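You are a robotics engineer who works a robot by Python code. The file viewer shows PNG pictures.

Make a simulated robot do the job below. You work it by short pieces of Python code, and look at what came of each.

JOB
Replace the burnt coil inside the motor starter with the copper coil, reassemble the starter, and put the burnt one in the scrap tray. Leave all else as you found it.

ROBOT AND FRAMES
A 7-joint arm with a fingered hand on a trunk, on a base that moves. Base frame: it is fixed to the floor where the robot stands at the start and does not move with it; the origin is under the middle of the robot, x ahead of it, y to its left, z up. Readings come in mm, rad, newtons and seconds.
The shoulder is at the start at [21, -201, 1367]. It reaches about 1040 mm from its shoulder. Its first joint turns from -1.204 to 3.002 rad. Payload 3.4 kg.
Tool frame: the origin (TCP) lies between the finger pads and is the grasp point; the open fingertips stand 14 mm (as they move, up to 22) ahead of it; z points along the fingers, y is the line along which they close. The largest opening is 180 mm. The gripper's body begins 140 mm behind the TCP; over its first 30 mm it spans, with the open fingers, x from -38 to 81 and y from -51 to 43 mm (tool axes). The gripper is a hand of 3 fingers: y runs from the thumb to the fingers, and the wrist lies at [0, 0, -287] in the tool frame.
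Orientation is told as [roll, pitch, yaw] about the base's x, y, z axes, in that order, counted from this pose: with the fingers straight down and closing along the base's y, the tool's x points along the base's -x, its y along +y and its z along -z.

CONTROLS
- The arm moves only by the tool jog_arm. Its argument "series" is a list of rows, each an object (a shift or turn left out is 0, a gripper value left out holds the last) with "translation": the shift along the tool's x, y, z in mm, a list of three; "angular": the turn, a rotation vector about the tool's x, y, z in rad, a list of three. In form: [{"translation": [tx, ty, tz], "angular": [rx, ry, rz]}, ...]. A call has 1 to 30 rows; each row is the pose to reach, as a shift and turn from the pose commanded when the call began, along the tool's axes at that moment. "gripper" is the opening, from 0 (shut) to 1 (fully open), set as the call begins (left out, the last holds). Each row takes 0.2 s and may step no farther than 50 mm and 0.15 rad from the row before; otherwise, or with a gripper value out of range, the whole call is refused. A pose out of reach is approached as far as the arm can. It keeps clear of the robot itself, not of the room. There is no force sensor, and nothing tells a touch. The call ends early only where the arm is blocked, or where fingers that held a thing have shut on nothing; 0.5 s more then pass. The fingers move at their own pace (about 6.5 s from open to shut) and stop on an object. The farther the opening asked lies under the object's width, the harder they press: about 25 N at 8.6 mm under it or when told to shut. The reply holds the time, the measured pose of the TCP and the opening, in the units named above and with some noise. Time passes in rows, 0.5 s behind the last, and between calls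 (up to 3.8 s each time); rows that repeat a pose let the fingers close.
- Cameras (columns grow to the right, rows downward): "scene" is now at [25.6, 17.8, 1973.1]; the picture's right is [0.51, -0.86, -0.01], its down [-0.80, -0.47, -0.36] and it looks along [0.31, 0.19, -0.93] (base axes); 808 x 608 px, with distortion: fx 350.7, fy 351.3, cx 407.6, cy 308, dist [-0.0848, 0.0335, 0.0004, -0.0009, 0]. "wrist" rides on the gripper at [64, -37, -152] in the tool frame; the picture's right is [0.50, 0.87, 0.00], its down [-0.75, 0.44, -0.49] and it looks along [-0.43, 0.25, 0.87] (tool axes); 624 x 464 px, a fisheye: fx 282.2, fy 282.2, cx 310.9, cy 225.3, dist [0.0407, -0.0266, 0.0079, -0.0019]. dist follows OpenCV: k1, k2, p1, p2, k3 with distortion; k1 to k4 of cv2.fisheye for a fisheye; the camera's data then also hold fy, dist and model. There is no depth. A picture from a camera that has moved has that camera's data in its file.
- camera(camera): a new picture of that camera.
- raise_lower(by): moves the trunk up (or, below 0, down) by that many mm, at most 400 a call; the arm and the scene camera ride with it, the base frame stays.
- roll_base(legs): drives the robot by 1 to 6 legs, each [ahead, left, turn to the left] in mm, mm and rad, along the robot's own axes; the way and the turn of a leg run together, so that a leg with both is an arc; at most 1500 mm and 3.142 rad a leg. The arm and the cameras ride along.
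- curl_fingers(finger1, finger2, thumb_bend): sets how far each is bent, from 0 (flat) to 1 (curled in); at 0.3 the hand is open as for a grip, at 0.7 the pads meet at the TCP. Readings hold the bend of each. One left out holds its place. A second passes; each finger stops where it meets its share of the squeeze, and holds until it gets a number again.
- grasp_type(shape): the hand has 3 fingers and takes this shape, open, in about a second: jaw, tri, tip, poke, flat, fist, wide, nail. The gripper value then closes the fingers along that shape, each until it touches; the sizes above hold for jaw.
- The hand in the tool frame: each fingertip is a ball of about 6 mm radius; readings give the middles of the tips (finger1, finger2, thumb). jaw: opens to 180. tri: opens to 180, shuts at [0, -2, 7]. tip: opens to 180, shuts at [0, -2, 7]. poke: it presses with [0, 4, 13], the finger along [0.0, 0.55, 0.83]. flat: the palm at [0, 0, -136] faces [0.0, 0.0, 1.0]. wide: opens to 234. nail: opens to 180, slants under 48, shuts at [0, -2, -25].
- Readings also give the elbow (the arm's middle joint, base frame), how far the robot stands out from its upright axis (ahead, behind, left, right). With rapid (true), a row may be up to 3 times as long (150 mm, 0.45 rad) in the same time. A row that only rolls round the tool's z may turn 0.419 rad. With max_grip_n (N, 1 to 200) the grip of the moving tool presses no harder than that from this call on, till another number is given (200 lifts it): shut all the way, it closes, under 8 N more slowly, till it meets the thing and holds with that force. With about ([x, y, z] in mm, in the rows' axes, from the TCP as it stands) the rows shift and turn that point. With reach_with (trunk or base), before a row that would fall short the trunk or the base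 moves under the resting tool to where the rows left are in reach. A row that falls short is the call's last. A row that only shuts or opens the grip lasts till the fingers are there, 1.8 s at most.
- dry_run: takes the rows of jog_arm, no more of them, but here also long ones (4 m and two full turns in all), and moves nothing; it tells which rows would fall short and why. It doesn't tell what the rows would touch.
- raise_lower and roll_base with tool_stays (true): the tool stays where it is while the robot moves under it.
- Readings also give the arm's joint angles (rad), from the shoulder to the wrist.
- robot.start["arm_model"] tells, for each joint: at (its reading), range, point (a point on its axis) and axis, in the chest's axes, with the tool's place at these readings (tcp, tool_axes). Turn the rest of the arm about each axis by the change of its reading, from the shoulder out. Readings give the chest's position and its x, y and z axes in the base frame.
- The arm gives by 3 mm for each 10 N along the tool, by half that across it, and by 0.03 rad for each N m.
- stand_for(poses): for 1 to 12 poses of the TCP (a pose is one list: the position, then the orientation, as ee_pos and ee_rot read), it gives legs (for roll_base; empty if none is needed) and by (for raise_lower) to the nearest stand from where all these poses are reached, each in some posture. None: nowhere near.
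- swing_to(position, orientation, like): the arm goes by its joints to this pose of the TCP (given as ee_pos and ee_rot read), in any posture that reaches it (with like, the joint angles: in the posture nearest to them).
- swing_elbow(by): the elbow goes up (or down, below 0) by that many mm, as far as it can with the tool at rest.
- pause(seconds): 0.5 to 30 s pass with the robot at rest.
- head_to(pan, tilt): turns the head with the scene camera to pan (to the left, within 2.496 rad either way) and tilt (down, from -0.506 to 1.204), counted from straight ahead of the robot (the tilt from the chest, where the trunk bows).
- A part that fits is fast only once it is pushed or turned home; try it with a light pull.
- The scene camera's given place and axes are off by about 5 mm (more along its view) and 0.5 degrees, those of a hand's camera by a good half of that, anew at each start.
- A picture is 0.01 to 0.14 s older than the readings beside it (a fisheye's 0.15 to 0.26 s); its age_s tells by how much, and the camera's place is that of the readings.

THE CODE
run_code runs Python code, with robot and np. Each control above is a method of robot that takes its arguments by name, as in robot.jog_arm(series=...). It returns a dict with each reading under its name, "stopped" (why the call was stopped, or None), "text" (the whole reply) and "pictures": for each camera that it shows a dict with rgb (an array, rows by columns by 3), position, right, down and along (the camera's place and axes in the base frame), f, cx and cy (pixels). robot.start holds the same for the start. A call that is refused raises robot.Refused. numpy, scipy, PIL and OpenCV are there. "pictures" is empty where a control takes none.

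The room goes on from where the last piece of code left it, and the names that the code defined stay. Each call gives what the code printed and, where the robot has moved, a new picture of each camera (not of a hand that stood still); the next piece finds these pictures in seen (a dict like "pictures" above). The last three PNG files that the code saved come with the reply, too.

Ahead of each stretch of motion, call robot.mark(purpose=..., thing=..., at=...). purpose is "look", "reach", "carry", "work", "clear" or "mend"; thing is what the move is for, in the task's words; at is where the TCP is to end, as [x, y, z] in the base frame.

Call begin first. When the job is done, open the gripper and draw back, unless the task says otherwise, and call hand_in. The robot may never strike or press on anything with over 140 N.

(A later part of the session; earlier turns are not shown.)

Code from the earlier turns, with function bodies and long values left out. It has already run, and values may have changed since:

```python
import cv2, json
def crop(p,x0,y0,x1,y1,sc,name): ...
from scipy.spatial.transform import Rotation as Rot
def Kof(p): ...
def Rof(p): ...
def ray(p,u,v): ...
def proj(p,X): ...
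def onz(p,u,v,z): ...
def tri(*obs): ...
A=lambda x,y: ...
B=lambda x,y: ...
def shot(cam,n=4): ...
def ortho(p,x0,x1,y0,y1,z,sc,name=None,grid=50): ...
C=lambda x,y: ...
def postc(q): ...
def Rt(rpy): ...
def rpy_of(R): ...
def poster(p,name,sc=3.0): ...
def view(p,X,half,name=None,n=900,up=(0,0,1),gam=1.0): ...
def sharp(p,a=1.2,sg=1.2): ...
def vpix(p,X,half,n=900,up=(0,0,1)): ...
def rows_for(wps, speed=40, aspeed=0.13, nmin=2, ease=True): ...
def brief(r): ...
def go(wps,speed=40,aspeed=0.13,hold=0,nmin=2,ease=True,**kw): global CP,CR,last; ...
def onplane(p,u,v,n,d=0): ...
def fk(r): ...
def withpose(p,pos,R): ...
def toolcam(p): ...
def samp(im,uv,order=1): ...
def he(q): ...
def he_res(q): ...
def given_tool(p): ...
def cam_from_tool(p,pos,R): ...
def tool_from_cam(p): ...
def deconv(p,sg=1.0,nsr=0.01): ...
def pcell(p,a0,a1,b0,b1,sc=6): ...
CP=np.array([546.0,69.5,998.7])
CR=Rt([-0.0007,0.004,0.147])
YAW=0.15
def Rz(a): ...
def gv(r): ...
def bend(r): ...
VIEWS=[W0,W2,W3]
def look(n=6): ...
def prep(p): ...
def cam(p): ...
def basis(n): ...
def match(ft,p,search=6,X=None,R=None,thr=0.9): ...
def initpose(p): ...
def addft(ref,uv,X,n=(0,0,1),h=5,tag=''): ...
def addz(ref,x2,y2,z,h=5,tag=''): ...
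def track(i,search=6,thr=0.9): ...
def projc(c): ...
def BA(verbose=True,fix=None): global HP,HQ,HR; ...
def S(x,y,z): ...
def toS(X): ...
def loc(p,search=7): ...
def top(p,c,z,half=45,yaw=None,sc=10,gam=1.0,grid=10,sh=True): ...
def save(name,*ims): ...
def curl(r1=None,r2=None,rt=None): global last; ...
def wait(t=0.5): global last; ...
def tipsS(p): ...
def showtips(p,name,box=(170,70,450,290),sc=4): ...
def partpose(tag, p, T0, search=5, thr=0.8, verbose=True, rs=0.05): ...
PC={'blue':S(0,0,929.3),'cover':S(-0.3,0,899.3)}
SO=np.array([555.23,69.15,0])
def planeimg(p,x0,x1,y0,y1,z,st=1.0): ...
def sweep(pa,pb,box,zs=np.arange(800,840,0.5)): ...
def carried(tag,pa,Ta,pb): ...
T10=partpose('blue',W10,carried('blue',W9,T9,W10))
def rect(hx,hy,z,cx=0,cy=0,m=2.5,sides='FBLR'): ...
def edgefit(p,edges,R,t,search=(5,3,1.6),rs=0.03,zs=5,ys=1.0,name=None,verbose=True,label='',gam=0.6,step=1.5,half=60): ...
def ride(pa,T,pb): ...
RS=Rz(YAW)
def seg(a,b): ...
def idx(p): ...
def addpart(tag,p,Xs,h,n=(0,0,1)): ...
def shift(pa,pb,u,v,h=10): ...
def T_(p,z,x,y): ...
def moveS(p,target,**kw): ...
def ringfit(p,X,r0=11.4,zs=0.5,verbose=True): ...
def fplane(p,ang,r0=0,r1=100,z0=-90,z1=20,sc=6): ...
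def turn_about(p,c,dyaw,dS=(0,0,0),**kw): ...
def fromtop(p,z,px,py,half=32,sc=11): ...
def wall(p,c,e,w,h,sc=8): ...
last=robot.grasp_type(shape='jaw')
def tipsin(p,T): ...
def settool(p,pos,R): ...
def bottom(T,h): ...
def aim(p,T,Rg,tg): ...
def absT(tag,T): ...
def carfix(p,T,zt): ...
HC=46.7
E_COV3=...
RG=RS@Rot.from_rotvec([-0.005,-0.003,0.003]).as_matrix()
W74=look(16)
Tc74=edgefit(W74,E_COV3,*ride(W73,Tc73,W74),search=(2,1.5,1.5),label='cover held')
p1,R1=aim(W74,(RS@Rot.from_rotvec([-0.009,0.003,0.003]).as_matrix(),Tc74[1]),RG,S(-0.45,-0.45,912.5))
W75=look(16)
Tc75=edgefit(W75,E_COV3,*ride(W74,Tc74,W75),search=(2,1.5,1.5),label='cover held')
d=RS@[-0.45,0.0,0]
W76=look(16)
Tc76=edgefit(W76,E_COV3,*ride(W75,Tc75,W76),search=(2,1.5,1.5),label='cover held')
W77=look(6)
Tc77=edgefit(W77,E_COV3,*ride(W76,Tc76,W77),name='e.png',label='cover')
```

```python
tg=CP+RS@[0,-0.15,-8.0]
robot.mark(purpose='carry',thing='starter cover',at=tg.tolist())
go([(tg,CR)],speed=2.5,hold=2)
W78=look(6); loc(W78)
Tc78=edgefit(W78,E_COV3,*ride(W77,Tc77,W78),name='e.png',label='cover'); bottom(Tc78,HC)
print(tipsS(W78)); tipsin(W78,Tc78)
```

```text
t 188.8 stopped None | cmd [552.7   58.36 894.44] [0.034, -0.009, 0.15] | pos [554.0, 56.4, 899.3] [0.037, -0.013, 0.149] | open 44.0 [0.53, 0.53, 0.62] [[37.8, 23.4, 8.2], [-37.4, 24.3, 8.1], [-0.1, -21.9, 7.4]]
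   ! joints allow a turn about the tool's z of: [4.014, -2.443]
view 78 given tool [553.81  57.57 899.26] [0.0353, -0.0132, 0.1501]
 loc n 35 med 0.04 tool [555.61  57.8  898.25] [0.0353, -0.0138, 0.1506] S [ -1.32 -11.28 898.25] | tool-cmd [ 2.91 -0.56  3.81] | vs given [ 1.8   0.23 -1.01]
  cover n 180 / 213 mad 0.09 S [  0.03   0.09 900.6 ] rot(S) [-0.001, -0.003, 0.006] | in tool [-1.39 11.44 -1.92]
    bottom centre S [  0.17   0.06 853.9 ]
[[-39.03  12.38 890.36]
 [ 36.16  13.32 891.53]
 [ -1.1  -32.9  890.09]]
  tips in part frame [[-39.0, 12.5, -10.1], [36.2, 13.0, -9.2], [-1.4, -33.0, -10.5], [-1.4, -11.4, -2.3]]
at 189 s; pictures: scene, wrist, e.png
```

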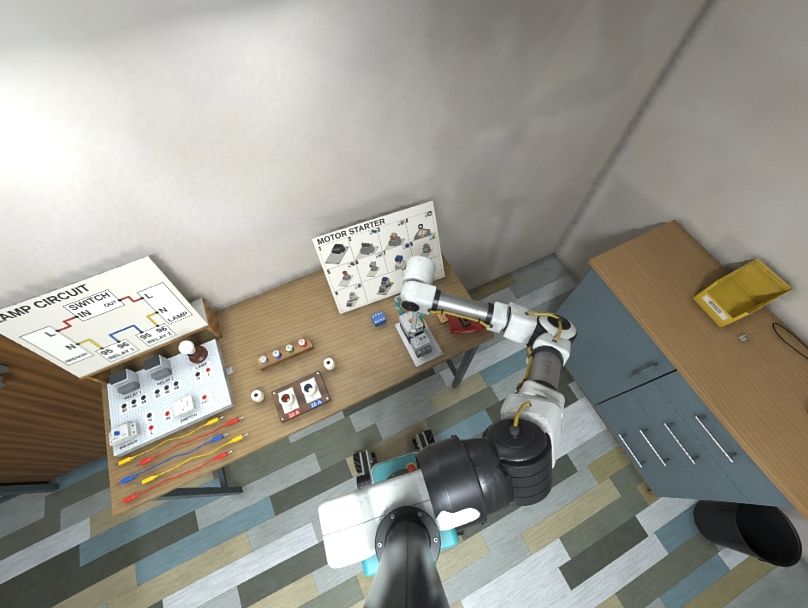

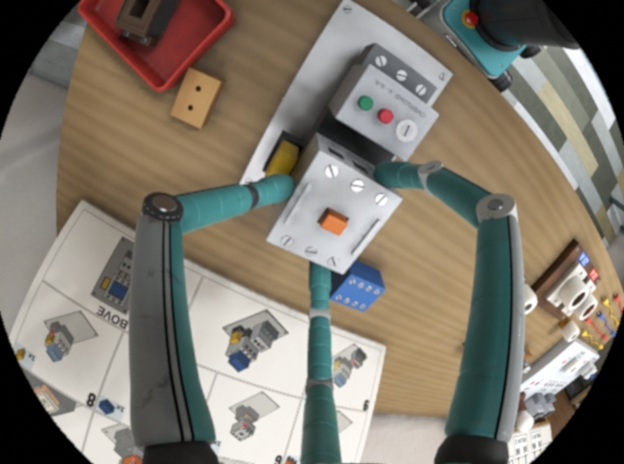

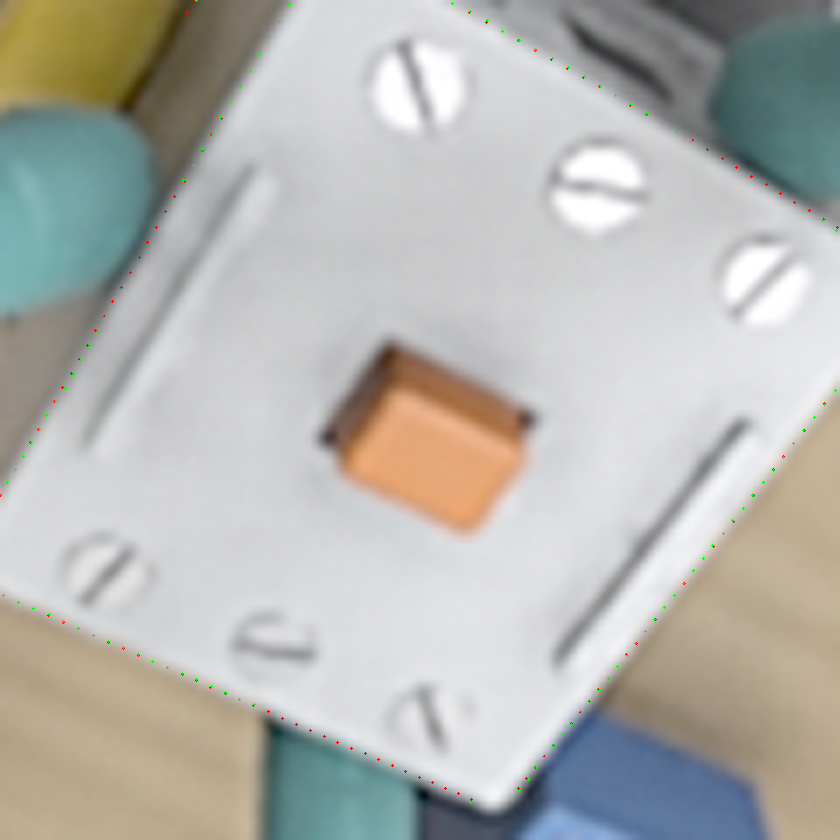

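```python
tg=CP+RS@[-0.1,0,-5.5]
robot.mark(purpose='work',thing='starter cover (press home)',at=tg.tolist())
go([(tg,CR)],speed=2.0,hold=2)
W79=look(6); loc(W79)
Tc79=edgefit(W79,E_COV3,Tc78[0],Tc78[1]-[0,0,0.8],name='e.png',label='cover'); bottom(Tc79,HC)
print(tipsS(W79)); tipsin(W79,Tc79)
```

```text
t 190.1 stopped None | cmd [552.6   58.35 888.94] [0.034, -0.009, 0.15] | pos [554.8, 56.2, 895.9] [0.039, -0.017, 0.151] | open 44.2 [0.53, 0.53, 0.62] [[37.8, 23.4, 8.2], [-37.4, 24.3, 8.1], [-0.1, -21.9, 7.4]]
   ! joints allow a turn about the tool's z of: [4.014, -2.443]
view 79 given tool [554.4   56.05 896.59] [0.0368, -0.0172, 0.1514]
 loc n 34 med 0.04 tool [555.76  57.48 896.3 ] [0.037, -0.0153, 0.1508] S [ -1.22 -11.61 896.3 ] | tool-cmd [ 3.16 -0.86  7.36] | vs given [ 1.37  1.43 -0.28]
  cover n 181 / 213 mad 0.11 S [ -0.24  -0.03 899.58] rot(S) [0.0, -0.001, 0.006] | in tool [-1.04 11.7  -2.83]
    bottom centre S [ -0.18  -0.02 852.88]
[[-38.92  12.04 888.4 ]
 [ 36.27  13.   889.68]
 [ -0.97 -33.23 888.1 ]]
  tips in part frame [[-38.6, 12.3, -11.1], [36.6, 12.8, -9.9], [-1.0, -33.2, -11.5], [-1.1, -11.6, -3.3]]
at 190 s; pictures: scene, wrist, e.png
```

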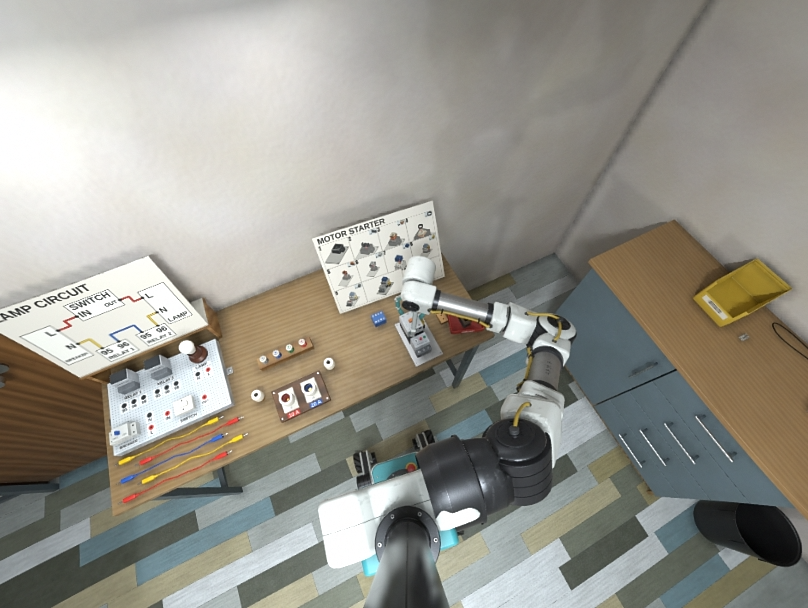

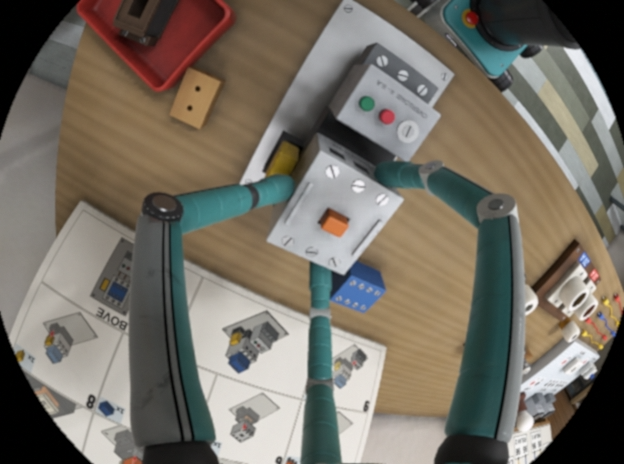

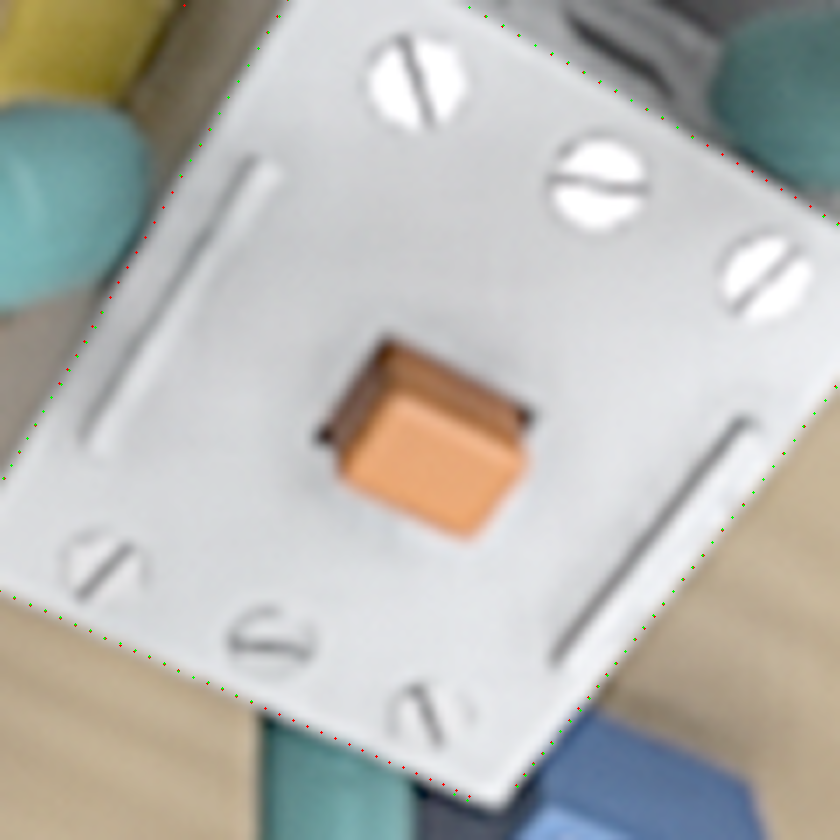

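```python
tg=CP.copy(); tg[2]=895.0; tg+=RS@[0.3,0,0]
robot.mark(purpose='work',thing='starter cover (light pull check)',at=tg.tolist())
go([(tg,CR)],speed=2.0,hold=2)
W80=look(6); loc(W80)
Tc80=edgefit(W80,E_COV3,*Tc79,label='cover'); bottom(Tc80,HC)
print(tipsS(W80)); tipsin(W80,Tc80)
```

```text
t 191.6 stopped None | cmd [552.9   58.39 895.  ] [0.034, -0.009, 0.15] | pos [553.3, 54.6, 898.2] [0.037, -0.014, 0.149] | open 44.3 [0.53, 0.53, 0.62] [[37.8, 23.4, 8.2], [-37.4, 24.3, 8.1], [-0.1, -21.9, 7.4]]
   ! joints allow a turn about the tool's z of: [4.014, -2.443]
view 80 given tool [554.23  57.4  896.98] [0.0328, -0.0137, 0.1502]
 loc n 35 med 0.04 tool [555.3   57.5  897.46] [0.0358, -0.0132, 0.1497] S [ -1.68 -11.53 897.46] | tool-cmd [ 2.4  -0.9   2.46] | vs given [1.07 0.09 0.48]
  cover n 182 / 213 mad 0.1 S [ -0.3   -0.04 899.63] rot(S) [-0.001, -0.001, 0.005] | in tool [-1.4  11.56 -1.74]
    bottom centre S [ -0.24  -0.08 852.93]
[[-39.37  12.16 889.6 ]
 [ 35.82  13.03 890.73]
 [ -1.47 -33.15 889.28]]
  tips in part frame [[-39.0, 12.4, -10.0], [36.2, 12.9, -8.9], [-1.4, -33.1, -10.4], [-1.4, -11.5, -2.2]]
at 192 s; pictures: scene, wrist
```

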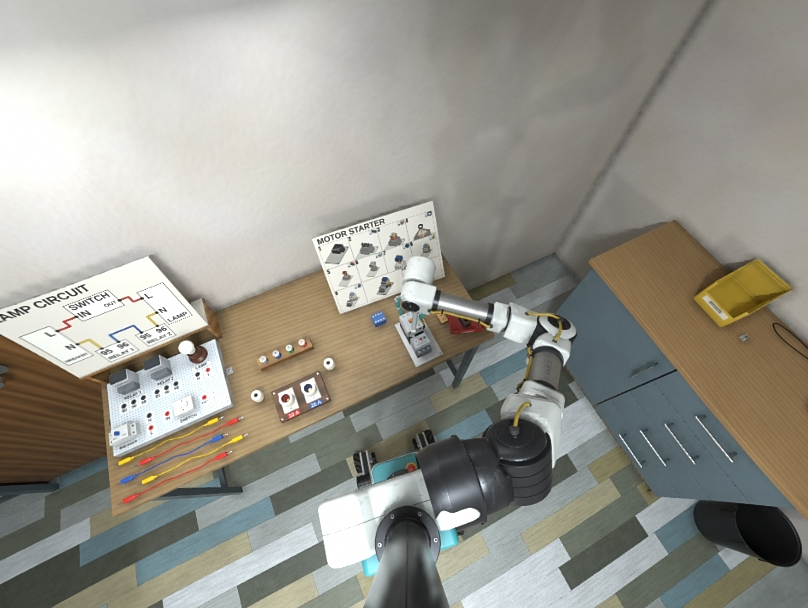

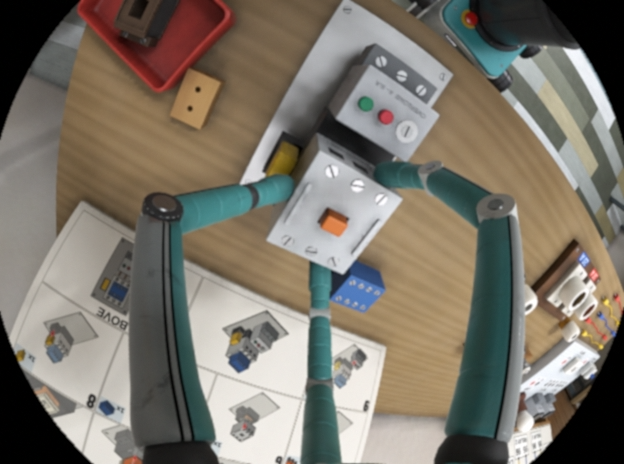

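```python
for i,p in enumerate(VIEWS):
    if 'tool' in p and 'cmd' in p:
        print(i,'cmd S',toS(p['cmd'][0]),'rpy',rpy_of(p['cmd'][1]).round(3),'tool-cmd',p['tool'][0]-p['cmd'][0], np.array(p['tips']).round(0).tolist())
```

```text
5.0, 14.0, 9.0], [0.0, -28.0, 8.0]]
25 cmd S [ -3.62   1.83 876.16] rpy [0.  0.  1.2] tool-cmd [ 3.47 -0.88  2.3 ] [[26.0, 14.0, 8.0], [-25.0, 14.0, 9.0], [0.0, -28.0, 8.0]]
26 cmd S [ -3.62   1.83 876.16] rpy [0.  0.  1.2] tool-cmd [ 3.36 -0.75  2.74] [[18.0, 12.0, 7.0], [-13.0, 7.0, 7.0], [-0.0, -18.0, 7.0]]
27 cmd S [ -3.62   1.83 902.16] rpy [0.  0.  1.2] tool-cmd [ 2.75 -1.79  2.81] [[16.0, 11.0, 8.0], [-12.0, 8.0, 6.0], [-0.0, -17.0, 7.0]]
28 cmd S [ 69.65 -58.84 838.  ] rpy [0.  0.  1.2] tool-cmd [ 4.1  -1.87  7.22] [[16.0, 11.0, 8.0], [-12.0, 8.0, 6.0], [-0.0, -17.0, 7.0]]
29 cmd S [ 69.65 -58.84 830.6 ] rpy [0.  0.  1.2] tool-cmd [ 3.81 -1.96  2.74] [[16.0, 12.0, 8.0], [-12.0, 8.0, 6.0], [-1.0, -16.0, 6.0]]
30 cmd S [ -2.98   5.16 881.2 ] rpy [0.  0.  1.2] tool-cmd [ 3.33 -0.9   2.2 ] [[28.0, 18.0, 7.0], [-21.0, 12.0, 7.0], [-1.0, -32.0, 8.0]]
31 cmd S [ -3.45   4.79 867.8 ] rpy [0.  0.  1.2] tool-cmd [ 2.88 -0.4   5.14] [[28.0, 17.0, 6.0], [-21.0, 12.0, 7.0], [-0.0, -34.0, 6.0]]
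32 cmd S [ -3.45   4.79 869.1 ] rpy [0.  0.  1.2] tool-cmd [3.87 0.78 4.6 ] [[18.0, 16.0, 6.0], [-14.0, 9.0, 7.0], [-0.0, -25.0, 7.0]]
33 cmd S [ -3.48   1.66 903.2 ] rpy [0.   0.   1.37] tool-cmd [ 3.09 -1.25  3.15] [[28.0, 16.0, -16.0], [-30.0, 17.0, -16.0], [0.0, -33.0, -17.0]]
34 cmd S [ -3.48   1.66 903.2 ] rpy [0.   0.   1.37] tool-cmd [ 3.13 -1.12  3.23] [[29.0, 16.0, -16.0], [-30.0, 17.0, -16.0], [0.0, -34.0, -17.0]]
35 cmd S [ -4.63  -2.42 856.77] rpy [0.   0.   1.37] tool-cmd [ 2.93 -1.32  3.31] [[25.0, 15.0, -24.0], [-26.0, 15.0, -25.0], [0.0, -30.0, -25.0]]
36 cmd S [ -4.5   -2.06 836.99] rpy [0.   0.   1.37] tool-cmd [ 3.46 -1.43  3.95] [[25.0, 15.0, -24.0], [-26.0, 15.0, -25.0], [0.0, -28.0, -25.0]]
37 cmd S [ -4.5   -2.06 834.39] rpy [0.   0.   1.37] tool-cmd [ 4.25 -1.66  4.36] [[21.0, 12.0, -26.0], [-21.0, 12.0, -26.0], [0.0, -23.0, -26.0]]
38 cmd S [ -4.5   -2.06 848.39] rpy [0.   0.   1.37] tool-cmd [ 3.99 -1.57  1.6 ] [[20.0, 12.0, -25.0], [-21.0, 11.0, -26.0], [0.0, -23.0, -26.0]]
39 cmd S [ -2.75  -1.48 848.39] rpy [0.  0.  1.5] tool-cmd [ 3.28 -0.84  2.99] [[22.0, 12.0, -26.0], [-20.0, 11.0, -27.0], [-0.0, -22.0, -26.0]]
40 cmd S [ -1.69  -1.16 868.39] rpy [0.   0.   1.56] tool-cmd [ 4.11 -0.77  2.62] [[21.0, 11.0, -25.0], [-20.0, 11.0, -27.0], [1.0, -21.0, -27.0]]
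41 cmd S [ -1.69  -1.16 868.39] rpy [0.   0.   1.56] tool-cmd [ 4.12 -0.75  2.62] [[21.0, 11.0, -25.0], [-20.0, 11.0, -27.0], [1.0, -21.0, -27.0]]
42 cmd S [ -1.69  -1.16 882.39] rpy [0.   0.   1.56] tool-cmd [ 4.25 -1.06  2.77] [[21.0, 11.0, -25.0], [-20.0, 11.0, -27.0], [1.0, -21.0, -27.0]]
43 cmd S [ -63.65 -186.74  842.2 ] rpy [0.   0.   1.56] tool-cmd [ 4.18 -3.33  2.47] [[21.0, 11.0, -25.0], [-20.0, 11.0, -27.0], [1.0, -21.0, -27.0]]
44 cmd S [ -62.66 -186.88  830.2 ] rpy [0.   0.   1.56] tool-cmd [ 4.97 -2.99  4.15] [[29.0, 16.0, -16.0], [-29.0, 17.0, -16.0], [0.0, -33.0, -17.0]]
45 cmd S [-15.61  13.56 919.2 ] rpy [0.   0.   1.68] tool-cmd [ 1.67 -0.34  1.5 ] [[22.0, 13.0, -13.0], [-23.0, 13.0, -13.0], [-0.0, -30.0, -13.0]]
46 cmd S [-18.29 231.68 870.  ] rpy [0.   0.   1.87] tool-cmd [ 2.34 -1.34  3.07] [[32.0, 18.0, 7.0], [-24.0, 14.0, 7.0], [0.0, -35.0, 7.0]]
47 cmd S [-18.04 232.64 846.5 ] rpy [0.   0.   1.86] tool-cmd [ 2.21 -1.62  3.07] [[32.0, 18.0, 7.0], [-24.0, 14.0, 7.0], [0.0, -35.0, 7.0]]
48 cmd S [-18.04 232.64 846.5 ] rpy [0.   0.   1.86] tool-cmd [ 2.21 -1.62  3.07] [[23.0, 13.0, 8.0], [-11.0, 6.0, 8.0], [-0.0, -27.0, 7.0]]
49 cmd S [ -3.38   6.16 900.2 ] rpy [0.  0.  1.2] tool-cmd [ 3.89 -2.22  0.96] [[23.0, 13.0, 8.0], [-11.0, 6.0, 8.0], [-0.0, -27.0, 7.0]]
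50 cmd S [ -3.95   7.8  886.09] rpy [ 0.01 -0.01  1.18] tool-cmd [ 2.72 -0.84  2.25] [[23.0, 13.0, 8.0], [-11.0, 6.0, 8.0], [-0.0, -27.0, 7.0]]
51 cmd S [ -3.1    6.35 883.79] rpy [ 0.01 -0.01  1.18] tool-cmd [ 2.82 -1.77  1.75] [[23.0, 13.0, 8.0], [-11.0, 6.0, 8.0], [-0.0, -27.0, 7.0]]
52 cmd S [ -3.     6.7  877.79] rpy [ 0.01 -0.01  1.18] tool-cmd [ 2.99 -1.15  1.78] [[23.0, 13.0, 8.0], [-11.0, 6.0, 8.0], [-0.0, -27.0, 7.0]]
53 cmd S [ -3.     6.7  872.49] rpy [ 0.01 -0.01  1.18] tool-cmd [ 3.15 -2.22  2.78] [[31.0, 18.0, 7.0], [-21.0, 12.0, 8.0], [0.0, -36.0, 8.0]]
54 cmd S [ 66.34 -59.75 845.4 ] rpy [0.  0.  1.2] tool-cmd [ 4.38 -1.57  2.54] [[22.0, 13.0, 7.0], [-22.0, 13.0, 7.0], [-0.0, -27.0, 8.0]]
55 cmd S [ 66.43 -60.61 831.16] rpy [0.   0.01 1.2 ] tool-cmd [ 3.48 -1.93  1.95] [[14.0, 9.0, 7.0], [-14.0, 8.0, 7.0], [0.0, -17.0, 7.0]]
56 cmd S [ 66.43 -60.61 851.16] rpy [0.   0.01 1.2 ] tool-cmd [ 3.71 -1.05  2.02] [[13.0, 9.0, 6.0], [-14.0, 8.0, 7.0], [0.0, -17.0, 7.0]]
57 cmd S [ -4.01   1.58 883.8 ] rpy [0.   0.01 1.2 ] tool-cmd [ 3.56 -0.52  2.68] [[14.0, 8.0, 7.0], [-14.0, 8.0, 7.0], [0.0, -17.0, 7.0]]
58 cmd S [ -4.51   1.43 877.4 ] rpy [0.   0.01 1.2 ] tool-cmd [ 2.89 -0.94  2.76] [[14.0, 8.0, 7.0], [-15.0, 6.0, 6.0], [-0.0, -18.0, 7.0]]
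59 cmd S [ -4.51   1.43 900.2 ] rpy [0.   0.01 1.2 ] tool-cmd [ 3.07 -0.96  2.14] [[22.0, 14.0, 8.0], [-22.0, 13.0, 8.0], [1.0, -24.0, 7.0]]
60 cmd S [-20.25 138.16 875.1 ] rpy [0.   0.   0.15] tool-cmd [ 1.5  -1.08  2.4 ] [[20.0, 11.0, 8.0], [-18.0, 11.0, 8.0], [1.0, -60.0, 8.0]]
61 cmd S [-19.62 138.09 853.5 ] rpy [0.   0.   0.15] tool-cmd [1.45 0.03 3.11] [[20.0, 11.0, 8.0], [-18.0, 11.0, 8.0], [1.0, -60.0, 8.0]]
62 cmd S [-19.62 137.49 852.9 ] rpy [0.   0.   0.15] tool-cmd [1.36 0.28 2.26] [[7.0, 4.0, 8.0], [-6.0, 2.0, 6.0], [-0.0, -52.0, 7.0]]
63 cmd S [-19.62 137.49 864.9 ] rpy [0.   0.   0.15] tool-cmd [ 1.9  -0.09  1.99] [[5.0, 3.0, 8.0], [-6.0, 3.0, 7.0], [0.0, -52.0, 8.0]]
64 cmd S [  4.31  24.94 915.76] rpy [0.   0.   0.01] tool-cmd [2.78 0.14 2.68] [[5.0, 3.0, 8.0], [-6.0, 3.0, 7.0], [0.0, -52.0, 8.0]]
65 cmd S [  3.62  25.02 901.91] rpy [-0.    0.03  0.01] tool-cmd [1.8  0.27 1.82] [[5.0, 3.0, 8.0], [-6.0, 3.0, 7.0], [0.0, -52.0, 8.0]]
66 cmd S [  4.07  24.77 897.41] rpy [-0.    0.03  0.01] tool-cmd [2.05 0.16 2.85] [[5.0, 3.0, 8.0], [-6.0, 3.0, 7.0], [0.0, -52.0, 8.0]]
67 cmd S [  4.07  24.77 894.61] rpy [-0.    0.03  0.01] tool-cmd [ 2.24 -0.24  1.7 ] [[5.0, 3.0, 8.0], [-6.0, 3.0, 7.0], [0.0, -52.0, 8.0]]
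68 cmd S [  4.07  24.77 892.5 ] rpy [-0.    0.03  0.01] tool-cmd [ 2.23 -0.97  2.34] [[5.0, 3.0, 8.0], [-6.0, 3.0, 7.0], [0.0, -52.0, 8.0]]
69 cmd S [  4.07  24.77 892.5 ] rpy [-0.    0.03  0.01] tool-cmd [ 2.5  -0.75  2.11] [[20.0, 12.0, 9.0], [-24.0, 14.0, 9.0], [-1.0, -61.0, 8.0]]
70 cmd S [  4.07  24.77 932.5 ] rpy [-0.    0.    0.06] tool-cmd [ 2.1  -0.1   2.27] [[46.0, 26.0, 8.0], [-46.0, 27.0, 8.0], [-1.0, -61.0, 8.0]]
71 cmd S [ 91.42 195.94 883.1 ] rpy [-0.    0.    0.15] tool-cmd [0.69 0.49 2.58] [[46.0, 26.0, 8.0], [-46.0, 27.0, 8.0], [0.0, -41.0, 8.0]]
72 cmd S [ 91.72 195.94 859.1 ] rpy [-0.    0.    0.15] tool-cmd [ 2.11 -0.45  1.97] [[46.0, 26.0, 8.0], [-46.0, 27.0, 8.0], [0.0, -41.0, 8.0]]
73 cmd S [ 91.72 195.94 879.1 ] rpy [-0.    0.    0.15] tool-cmd [2.08 0.1  0.86] [[37.0, 24.0, 8.0], [-37.0, 24.0, 8.0], [-1.0, -22.0, 7.0]]
74 cmd S [ -4.03 -10.99 940.16] rpy [ 0.03 -0.    0.15] tool-cmd [ 1.92 -1.25  2.12] [[37.0, 24.0, 8.0], [-37.0, 24.0, 8.0], [-1.0, -22.0, 7.0]]
75 cmd S [ -3.66 -10.14 908.44] rpy [ 0.03 -0.01  0.15] tool-cmd [ 2.77 -0.66  1.63] [[37.0, 24.0, 8.0], [-37.0, 24.0, 8.0], [-1.0, -22.0, 7.0]]
76 cmd S [ -4.11 -10.14 902.44] rpy [ 0.03 -0.01  0.15] tool-cmd [ 2.47 -0.32  3.1 ] [[37.0, 24.0, 8.0], [-37.0, 24.0, 8.0], [-1.0, -22.0, 7.0]]
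77 cmd S [ -4.11 -10.14 902.44] rpy [ 0.03 -0.01  0.15] tool-cmd [ 2.47 -0.32  3.1 ] [[37.0, 24.0, 8.0], [-37.0, 24.0, 8.0], [-1.0, -22.0, 7.0]]
78 cmd S [ -4.11 -10.29 894.44] rpy [ 0.03 -0.01  0.15] tool-cmd [ 2.91 -0.56  3.81] [[38.0, 23.0, 8.0], [-37.0, 24.0, 8.0], [-0.0, -22.0, 7.0]]
79 cmd S [ -4.21 -10.29 888.94] rpy [ 0.03 -0.01  0.15] tool-cmd [ 3.16 -0.86  7.36] [[38.0, 23.0, 8.0], [-37.0, 24.0, 8.0], [-0.0, -22.0, 7.0]]
80 cmd S [ -3.91 -10.29 895.  ] rpy [ 0.03 -0.01  0.15] tool-cmd [ 2.4  -0.9   2.46] [[38.0, 23.0, 8.0], [-37.0, 24.0, 8.0], [-0.0, -22.0, 7.0]]
at 192 s; pictures: none, as the robot has not moved
```

```python
tg=CP+[0,0,1.3]
robot.mark(purpose='work',thing='starter cover (light pull check)',at=tg.tolist())
go([(tg,CR)],speed=2.0,hold=2,nmin=1)
W81=look(6); loc(W81)
Tc81=edgefit(W81,E_COV3,*Tc80,label='cover'); bottom(Tc81,HC)
print(tipsS(W81)); tipsin(W81,Tc81)
```

```text
t 192.5 stopped None | cmd [552.9   58.39 896.3 ] [0.034, -0.009, 0.15] | pos [553.4, 54.6, 898.3] [0.037, -0.012, 0.15] | open 44.3 [0.53, 0.53, 0.62] [[37.8, 23.4, 8.2], [-37.4, 24.3, 8.1], [-0.1, -21.9, 7.4]]
   ! joints allow a turn about the tool's z of: [4.014, -2.443]
view 81 given tool [554.35  57.39 897.05] [0.0326, -0.0133, 0.1507]
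 loc n 35 med 0.04 tool [555.42  57.51 897.61] [0.0353, -0.0126, 0.1503] S [ -1.55 -11.54 897.61] | tool-cmd [ 2.52 -0.88  1.31] | vs given [1.07 0.12 0.56]
  cover n 179 / 213 mad 0.09 S [ -0.3   -0.05 899.63] rot(S) [-0.0, -0.001, 0.006] | in tool [-1.28 11.55 -1.6 ]
    bottom centre S [ -0.23  -0.05 852.93]
[[-39.26  12.13 889.76]
 [ 35.93  13.05 890.84]
 [ -1.34 -33.16 889.44]]
  tips in part frame [[-38.9, 12.4, -9.8], [36.3, 12.9, -8.8], [-1.2, -33.1, -10.2], [-1.3, -11.5, -2.0]]
at 193 s; pictures: scene, wrist
```

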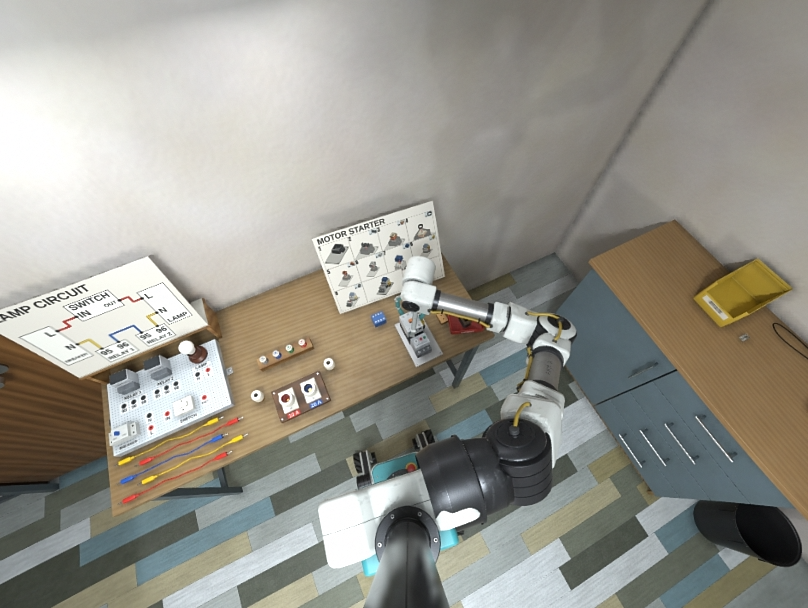

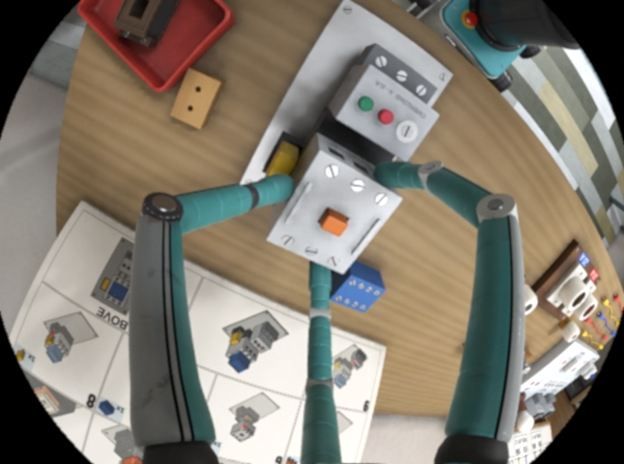

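```python
Tb81=partpose('blue',W81,T10)
print('T10',toS(PC['blue']+T10[1]))
tg=S(83.15,89.9+22.0,880)-np.array([1.8,-0.4,2.3])
robot.mark(purpose='clear',thing='starter cover',at=(CP+[0,0,36]).tolist())
curl(51,51,57)
robot.mark(purpose='reach',thing='blue contact block',at=tg.tolist())
p1=CP+[0,0,34]; p2=S(30,30,936); p3=S(76,104,925)
go([(p1,[0.02,0,YAW]),(p2,YAW),(p3,YAW),(tg,YAW)],speed=28,hold=1)
print(last['fingertips'])
```

```text
blue n 8 rms 0.11 S [ 83.88  88.38 847.54] rot(S) [-0.007, 0.017, 0.003] | in tool [-84.82  98.02  54.64]
T10 [ 83.15  89.91 848.83]
t 193.7 stopped None | cmd [552.9   58.39 896.3 ] [0.034, -0.009, 0.15] | pos [555.9, 56.2, 898.6] [0.036, -0.014, 0.151] | open 80.6 [0.5, 0.5, 0.47] [[44.7, 26.5, 6.7], [-45.5, 26.0, 6.8], [0.3, -57.6, 7.1]]
t 196.0 stopped None | cmd [618.92 192.62 877.7 ] [0.0, 0.0, 0.15] | pos [619.4, 190.8, 881.1] [0.004, 0.0, 0.15] | open 80.1 [0.5, 0.5, 0.47] [[44.1, 26.4, 7.9], [-45.5, 26.0, 6.8], [0.3, -57.6, 7.1]]
   ! joints allow a turn about the tool's z of: [4.538, -2.443]
[[44.1, 26.4, 7.9], [-45.5, 26.0, 6.8], [0.3, -57.6, 7.1]]
at 196 s; pictures: scene, wrist
```

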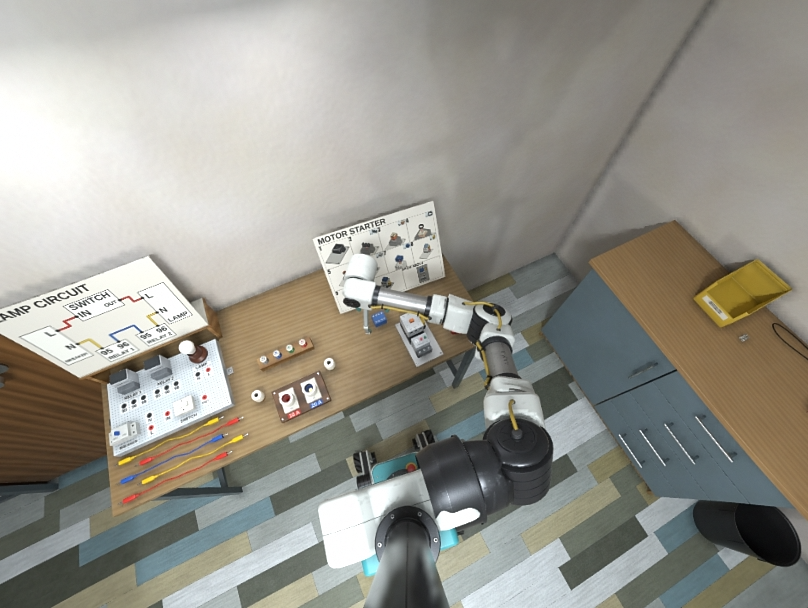

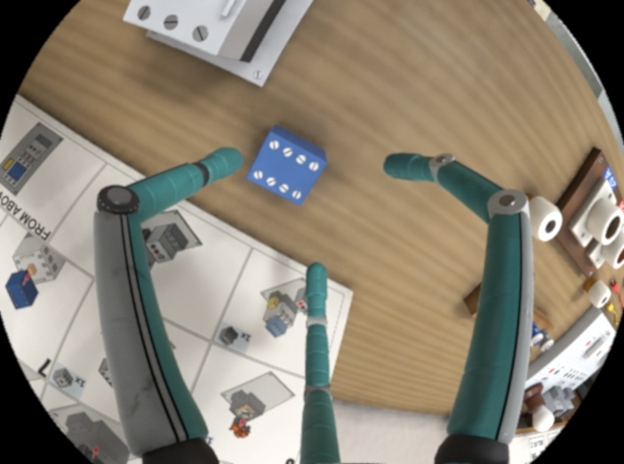

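```python
W82=look(6); loc(W82)
Tb82=partpose('blue',W82,T10)
tipsin(W82,absT('blue',Tb82))
c=PC['blue']+Tb82[1]
save('t.png',top(W82,c,c[2]-0.8,half=35,sc=12,grid=5))
# how the block behaved in the first grasp
for k,v in list(globals().items()):
    if k.startswith('T') and k[1:].isdigit() and int(k[1:])<=10 and isinstance(v,tuple):
        i=int(k[1:]); print(k,toS(PC['blue']+v[1]),Rot.from_matrix(v[0]).as_rotvec().round(3))
for i,p in enumerate(VIEWS[:14]):
    if 'tool' in p and 'cmd' in p:
        print(i,'cmd S',toS(p['cmd'][0]),'rpy',rpy_of(p['cmd'][1]).round(3),'tool-cmd',p['tool'][0]-p['cmd'][0], np.array(p['tips']).round(0).tolist())
```

```text
view 82 given tool [620.96 192.06 879.4 ] [0.0016, -0.0021, 0.1518]
 loc n 16 med 0.08 tool [621.06 192.9  881.1 ] [0.0012, -0.002, 0.1511] S [ 83.58 112.53 881.1 ] | tool-cmd [2.13 0.28 3.4 ] | vs given [0.1  0.85 1.7 ]
  blue n 8 rms 0.05 S [ 83.45  87.83 848.64] rot(S) [-0.015, 0.002, -0.004] | in tool [  0.22 -24.74  32.43]
  tips in part frame [[-44.3, 50.5, 25.1], [45.3, 50.6, 26.6], [-0.0, -33.3, 24.8], [-0.1, 24.2, 32.8]]
T8 [ -0.75  -0.14 952.75] [ 0.01 -0.   -0.01]
T9 [ 83.34  90.41 861.05] [ 0.01 -0.    0.  ]
T10 [ 83.15  89.91 848.83] [-0.  0.  0.]
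3 cmd S [ -1.24  22.08 952.  ] rpy [0.   0.   0.15] tool-cmd [-0.16 -0.16  2.88] [[50.0, 29.0, 7.0], [-50.0, 28.0, 7.0], [-0.0, -58.0, 7.0]]
4 cmd S [ -0.44  21.98 921.5 ] rpy [0.   0.   0.15] tool-cmd [ 0.45 -0.67  4.3 ] [[20.0, 12.0, 8.0], [-22.0, 12.0, 8.0], [-1.0, -60.0, 7.0]]
5 cmd S [ -0.44  21.98 921.5 ] rpy [0.   0.   0.15] tool-cmd [ 1.66 -1.8   2.17] [[5.0, 4.0, 8.0], [-6.0, 4.0, 8.0], [1.0, -47.0, 8.0]]
6 cmd S [ -0.44  21.98 921.5 ] rpy [0.   0.   0.15] tool-cmd [ 2.55 -1.73  2.6 ] [[5.0, 4.0, 8.0], [-6.0, 4.0, 8.0], [1.0, -47.0, 8.0]]
7 cmd S [ -0.44  21.98 943.5 ] rpy [0.   0.   0.15] tool-cmd [ 1.59 -0.47  3.14] [[5.0, 4.0, 8.0], [-6.0, 4.0, 8.0], [1.0, -47.0, 8.0]]
8 cmd S [ 82.4  111.79 848.  ] rpy [0.   0.   0.15] tool-cmd [2.48 0.39 6.91] [[5.0, 4.0, 8.0], [-6.0, 4.0, 8.0], [1.0, -47.0, 8.0]]
9 cmd S [ 82.4  111.79 836.8 ] rpy [-0.    0.    0.15] tool-cmd [ 2.48 -0.05  4.89] [[5.0, 4.0, 8.0], [-6.0, 4.0, 8.0], [1.0, -47.0, 8.0]]
10 cmd S [ -1.51  -3.27 928.5 ] rpy [0.   0.   0.15] tool-cmd [ 2.8  -0.66  2.25] [[48.0, 28.0, 7.0], [-48.0, 28.0, 7.0], [0.0, -58.0, 8.0]]
11 cmd S [ -2.58  -3.05 894.5 ] rpy [-0.    0.    0.15] tool-cmd [1.95 0.02 2.86] [[45.0, 26.0, 7.0], [-45.0, 26.0, 7.0], [-0.0, -44.0, 7.0]]
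12 cmd S [ -2.58  -3.05 894.5 ] rpy [-0.    0.    0.15] tool-cmd [ 1.9  -0.91  2.96] [[38.0, 22.0, 8.0], [-37.0, 21.0, 8.0], [0.0, -28.0, 8.0]]
13 cmd S [ -2.58  -3.05 904.5 ] rpy [-0.    0.    0.15] tool-cmd [ 2.15 -1.08  2.03] [[37.0, 24.0, 8.0], [-37.0, 22.0, 8.0], [0.0, -26.0, 7.0]]
at 196 s; pictures: t.png
```

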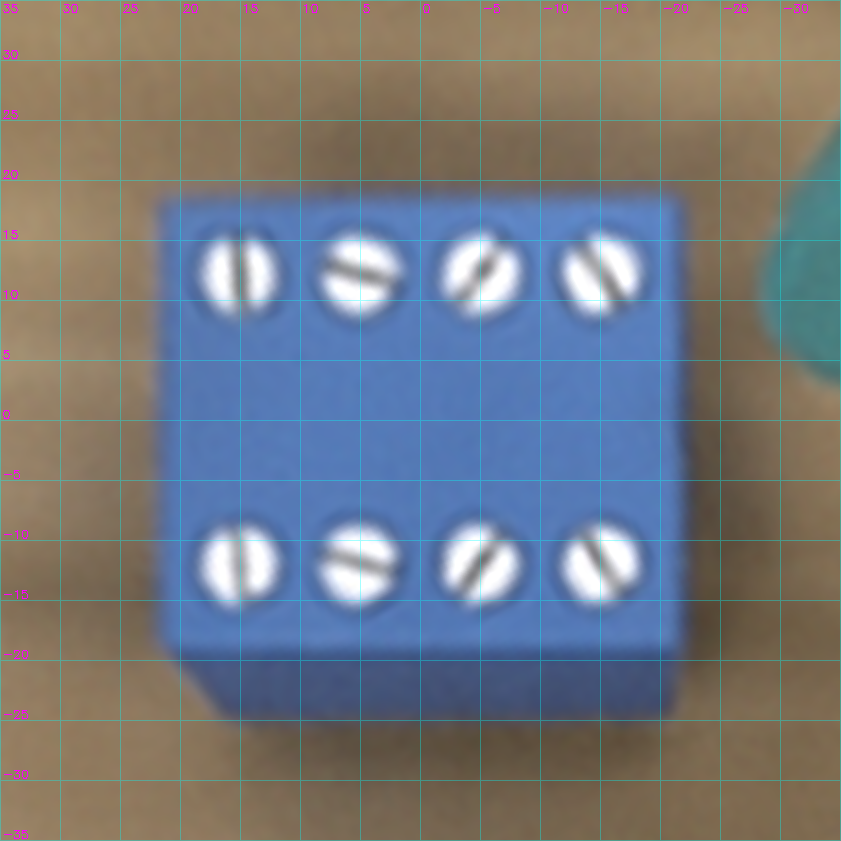

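```python
c=PC['blue']+Tb82[1]
off=np.array([2.1,0.0,2.8])
tg=c+RS@[0,21.0,-6.5]-off
robot.mark(purpose='reach',thing='blue contact block',at=tg.tolist())
curl(15,15,None)
go([(c+RS@[0,24.0,8]-off,YAW),(tg,YAW-0.003)],speed=14,hold=2)
W83=look(6); loc(W83)
Tb83=partpose('blue',W83,Tb82)
tipsin(W83,absT('blue',Tb83))
showtips(W83,'t.png')
```

```text
t 197.3 stopped None | cmd [618.92 192.62 877.7 ] [0.0, 0.0, 0.15] | pos [619.4, 190.5, 881.2] [0.004, -0.002, 0.15] | open 51.6 [0.66, 0.66, 0.47] [[14.2, 7.8, 6.8], [-12.6, 7.9, 7.3], [0.3, -57.6, 7.1]]
t 198.6 stopped None | cmd [619.38 189.23 839.34] [0.0, 0.0, 0.147] | pos [620.5, 188.3, 843.1] [0.005, -0.002, 0.15] | open 51.5 [0.66, 0.66, 0.47] [[13.8, 7.9, 7.1], [-12.6, 7.9, 7.3], [0.3, -57.6, 7.1]]
   ! joints allow a turn about the tool's z of: [4.538, -2.443]
view 83 given tool [620.32 187.82 842.81] [0.0042, -0.0039, 0.1506]
 loc n 8 med 0.05 tool [621.84 189.82 842.17] [0.0034, -0.0022, 0.1515] S [ 83.9  109.36 842.17] | tool-cmd [2.46 0.59 2.83] | vs given [ 1.52  2.   -0.64]
  blue n 8 rms 0.04 S [ 83.42  87.74 849.12] rot(S) [-0.016, 0.006, -0.004] | in tool [  0.49 -21.59  -7.02]
  tips in part frame [[-13.4, 29.7, -13.7], [13.0, 29.8, -13.6], [0.5, -35.7, -14.8], [0.4, 21.7, -6.6]]
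at 199 s; pictures: scene, wrist, t.png
```

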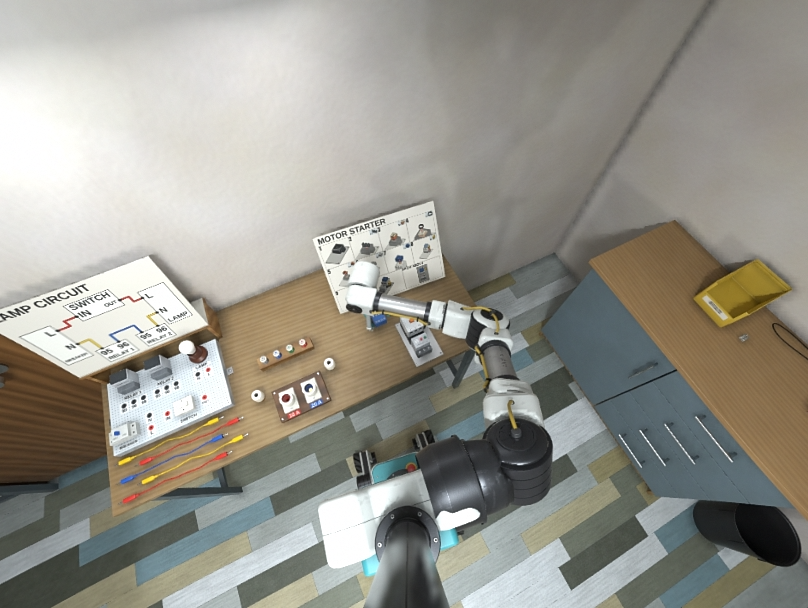

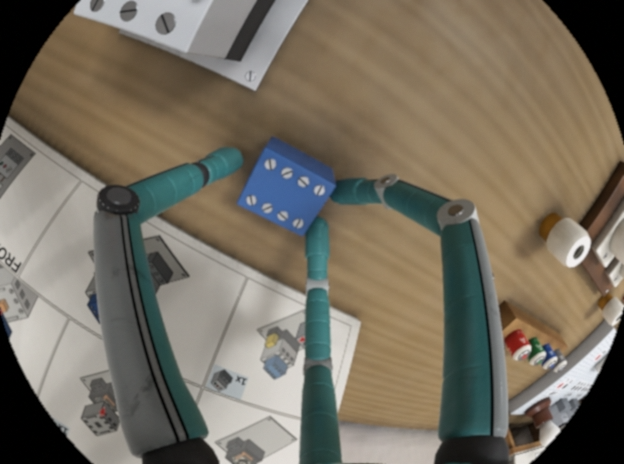

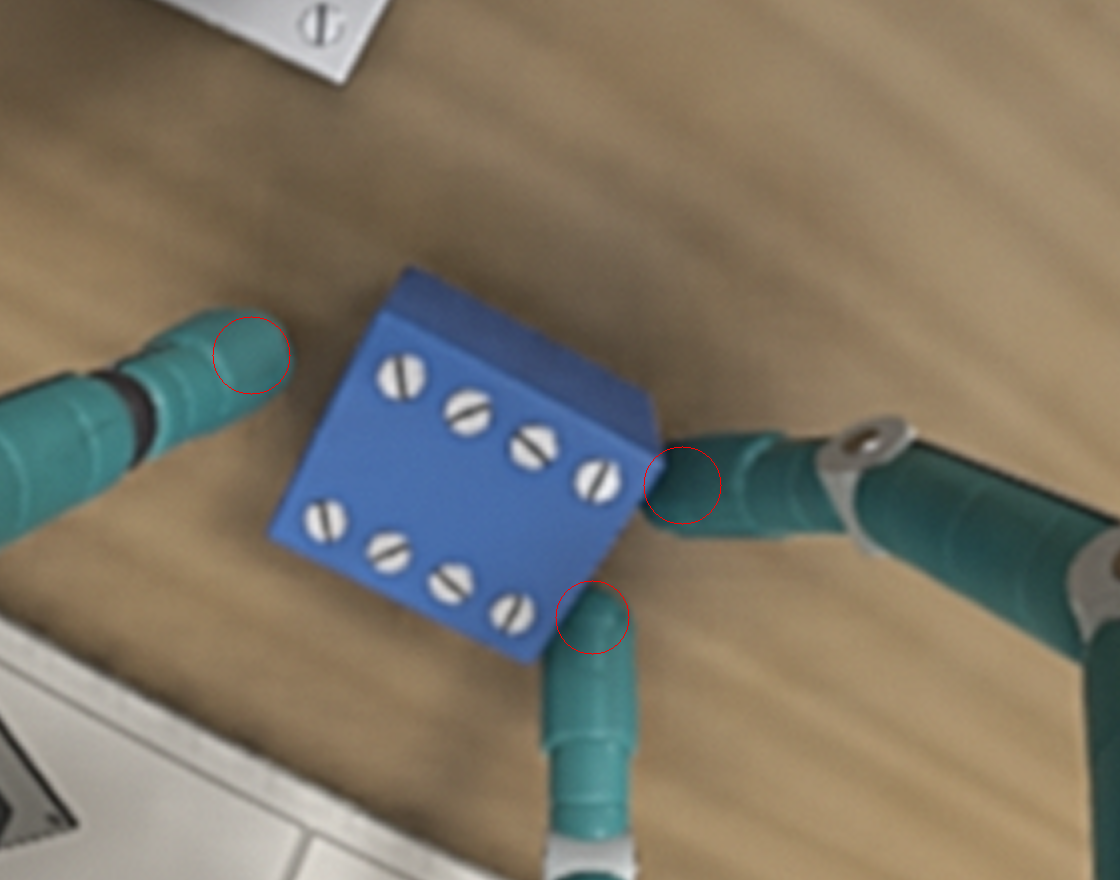

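```python
curl(10,10,38)
W84=look(6); loc(W84)
Tb84=partpose('blue',W84,Tb83,search=7)
tipsin(W84,absT('blue',Tb84))
showtips(W84,'t.png')
```

```text
t 199.9 stopped None | cmd [619.38 189.23 839.34] [0.0, 0.0, 0.147] | pos [620.4, 188.2, 843.1] [0.004, -0.002, 0.15] | open 37.1 [0.67, 0.68, 0.53] [[9.9, 6.5, 7.1], [-10.0, 6.3, 8.2], [0.2, -45.5, 7.7]]
view 84 given tool [620.2  187.77 842.93] [0.0038, -0.0044, 0.1505]
 loc n 11 med 0.04 tool [621.77 189.81 841.72] [0.0035, -0.0036, 0.151] S [ 83.82 109.36 841.72] | tool-cmd [2.38 0.58 2.38] | vs given [ 1.57  2.04 -1.2 ]
  blue n 8 rms 0.07 S [ 83.65  92.11 848.87] rot(S) [-0.009, 0.004, -0.007] | in tool [  0.16 -17.23  -7.21]
  tips in part frame [[-9.8, 23.8, -14.1], [10.1, 23.8, -15.0], [0.3, -28.1, -15.3], [0.1, 17.3, -7.0]]
at 200 s; pictures: scene, wrist, t.png
```

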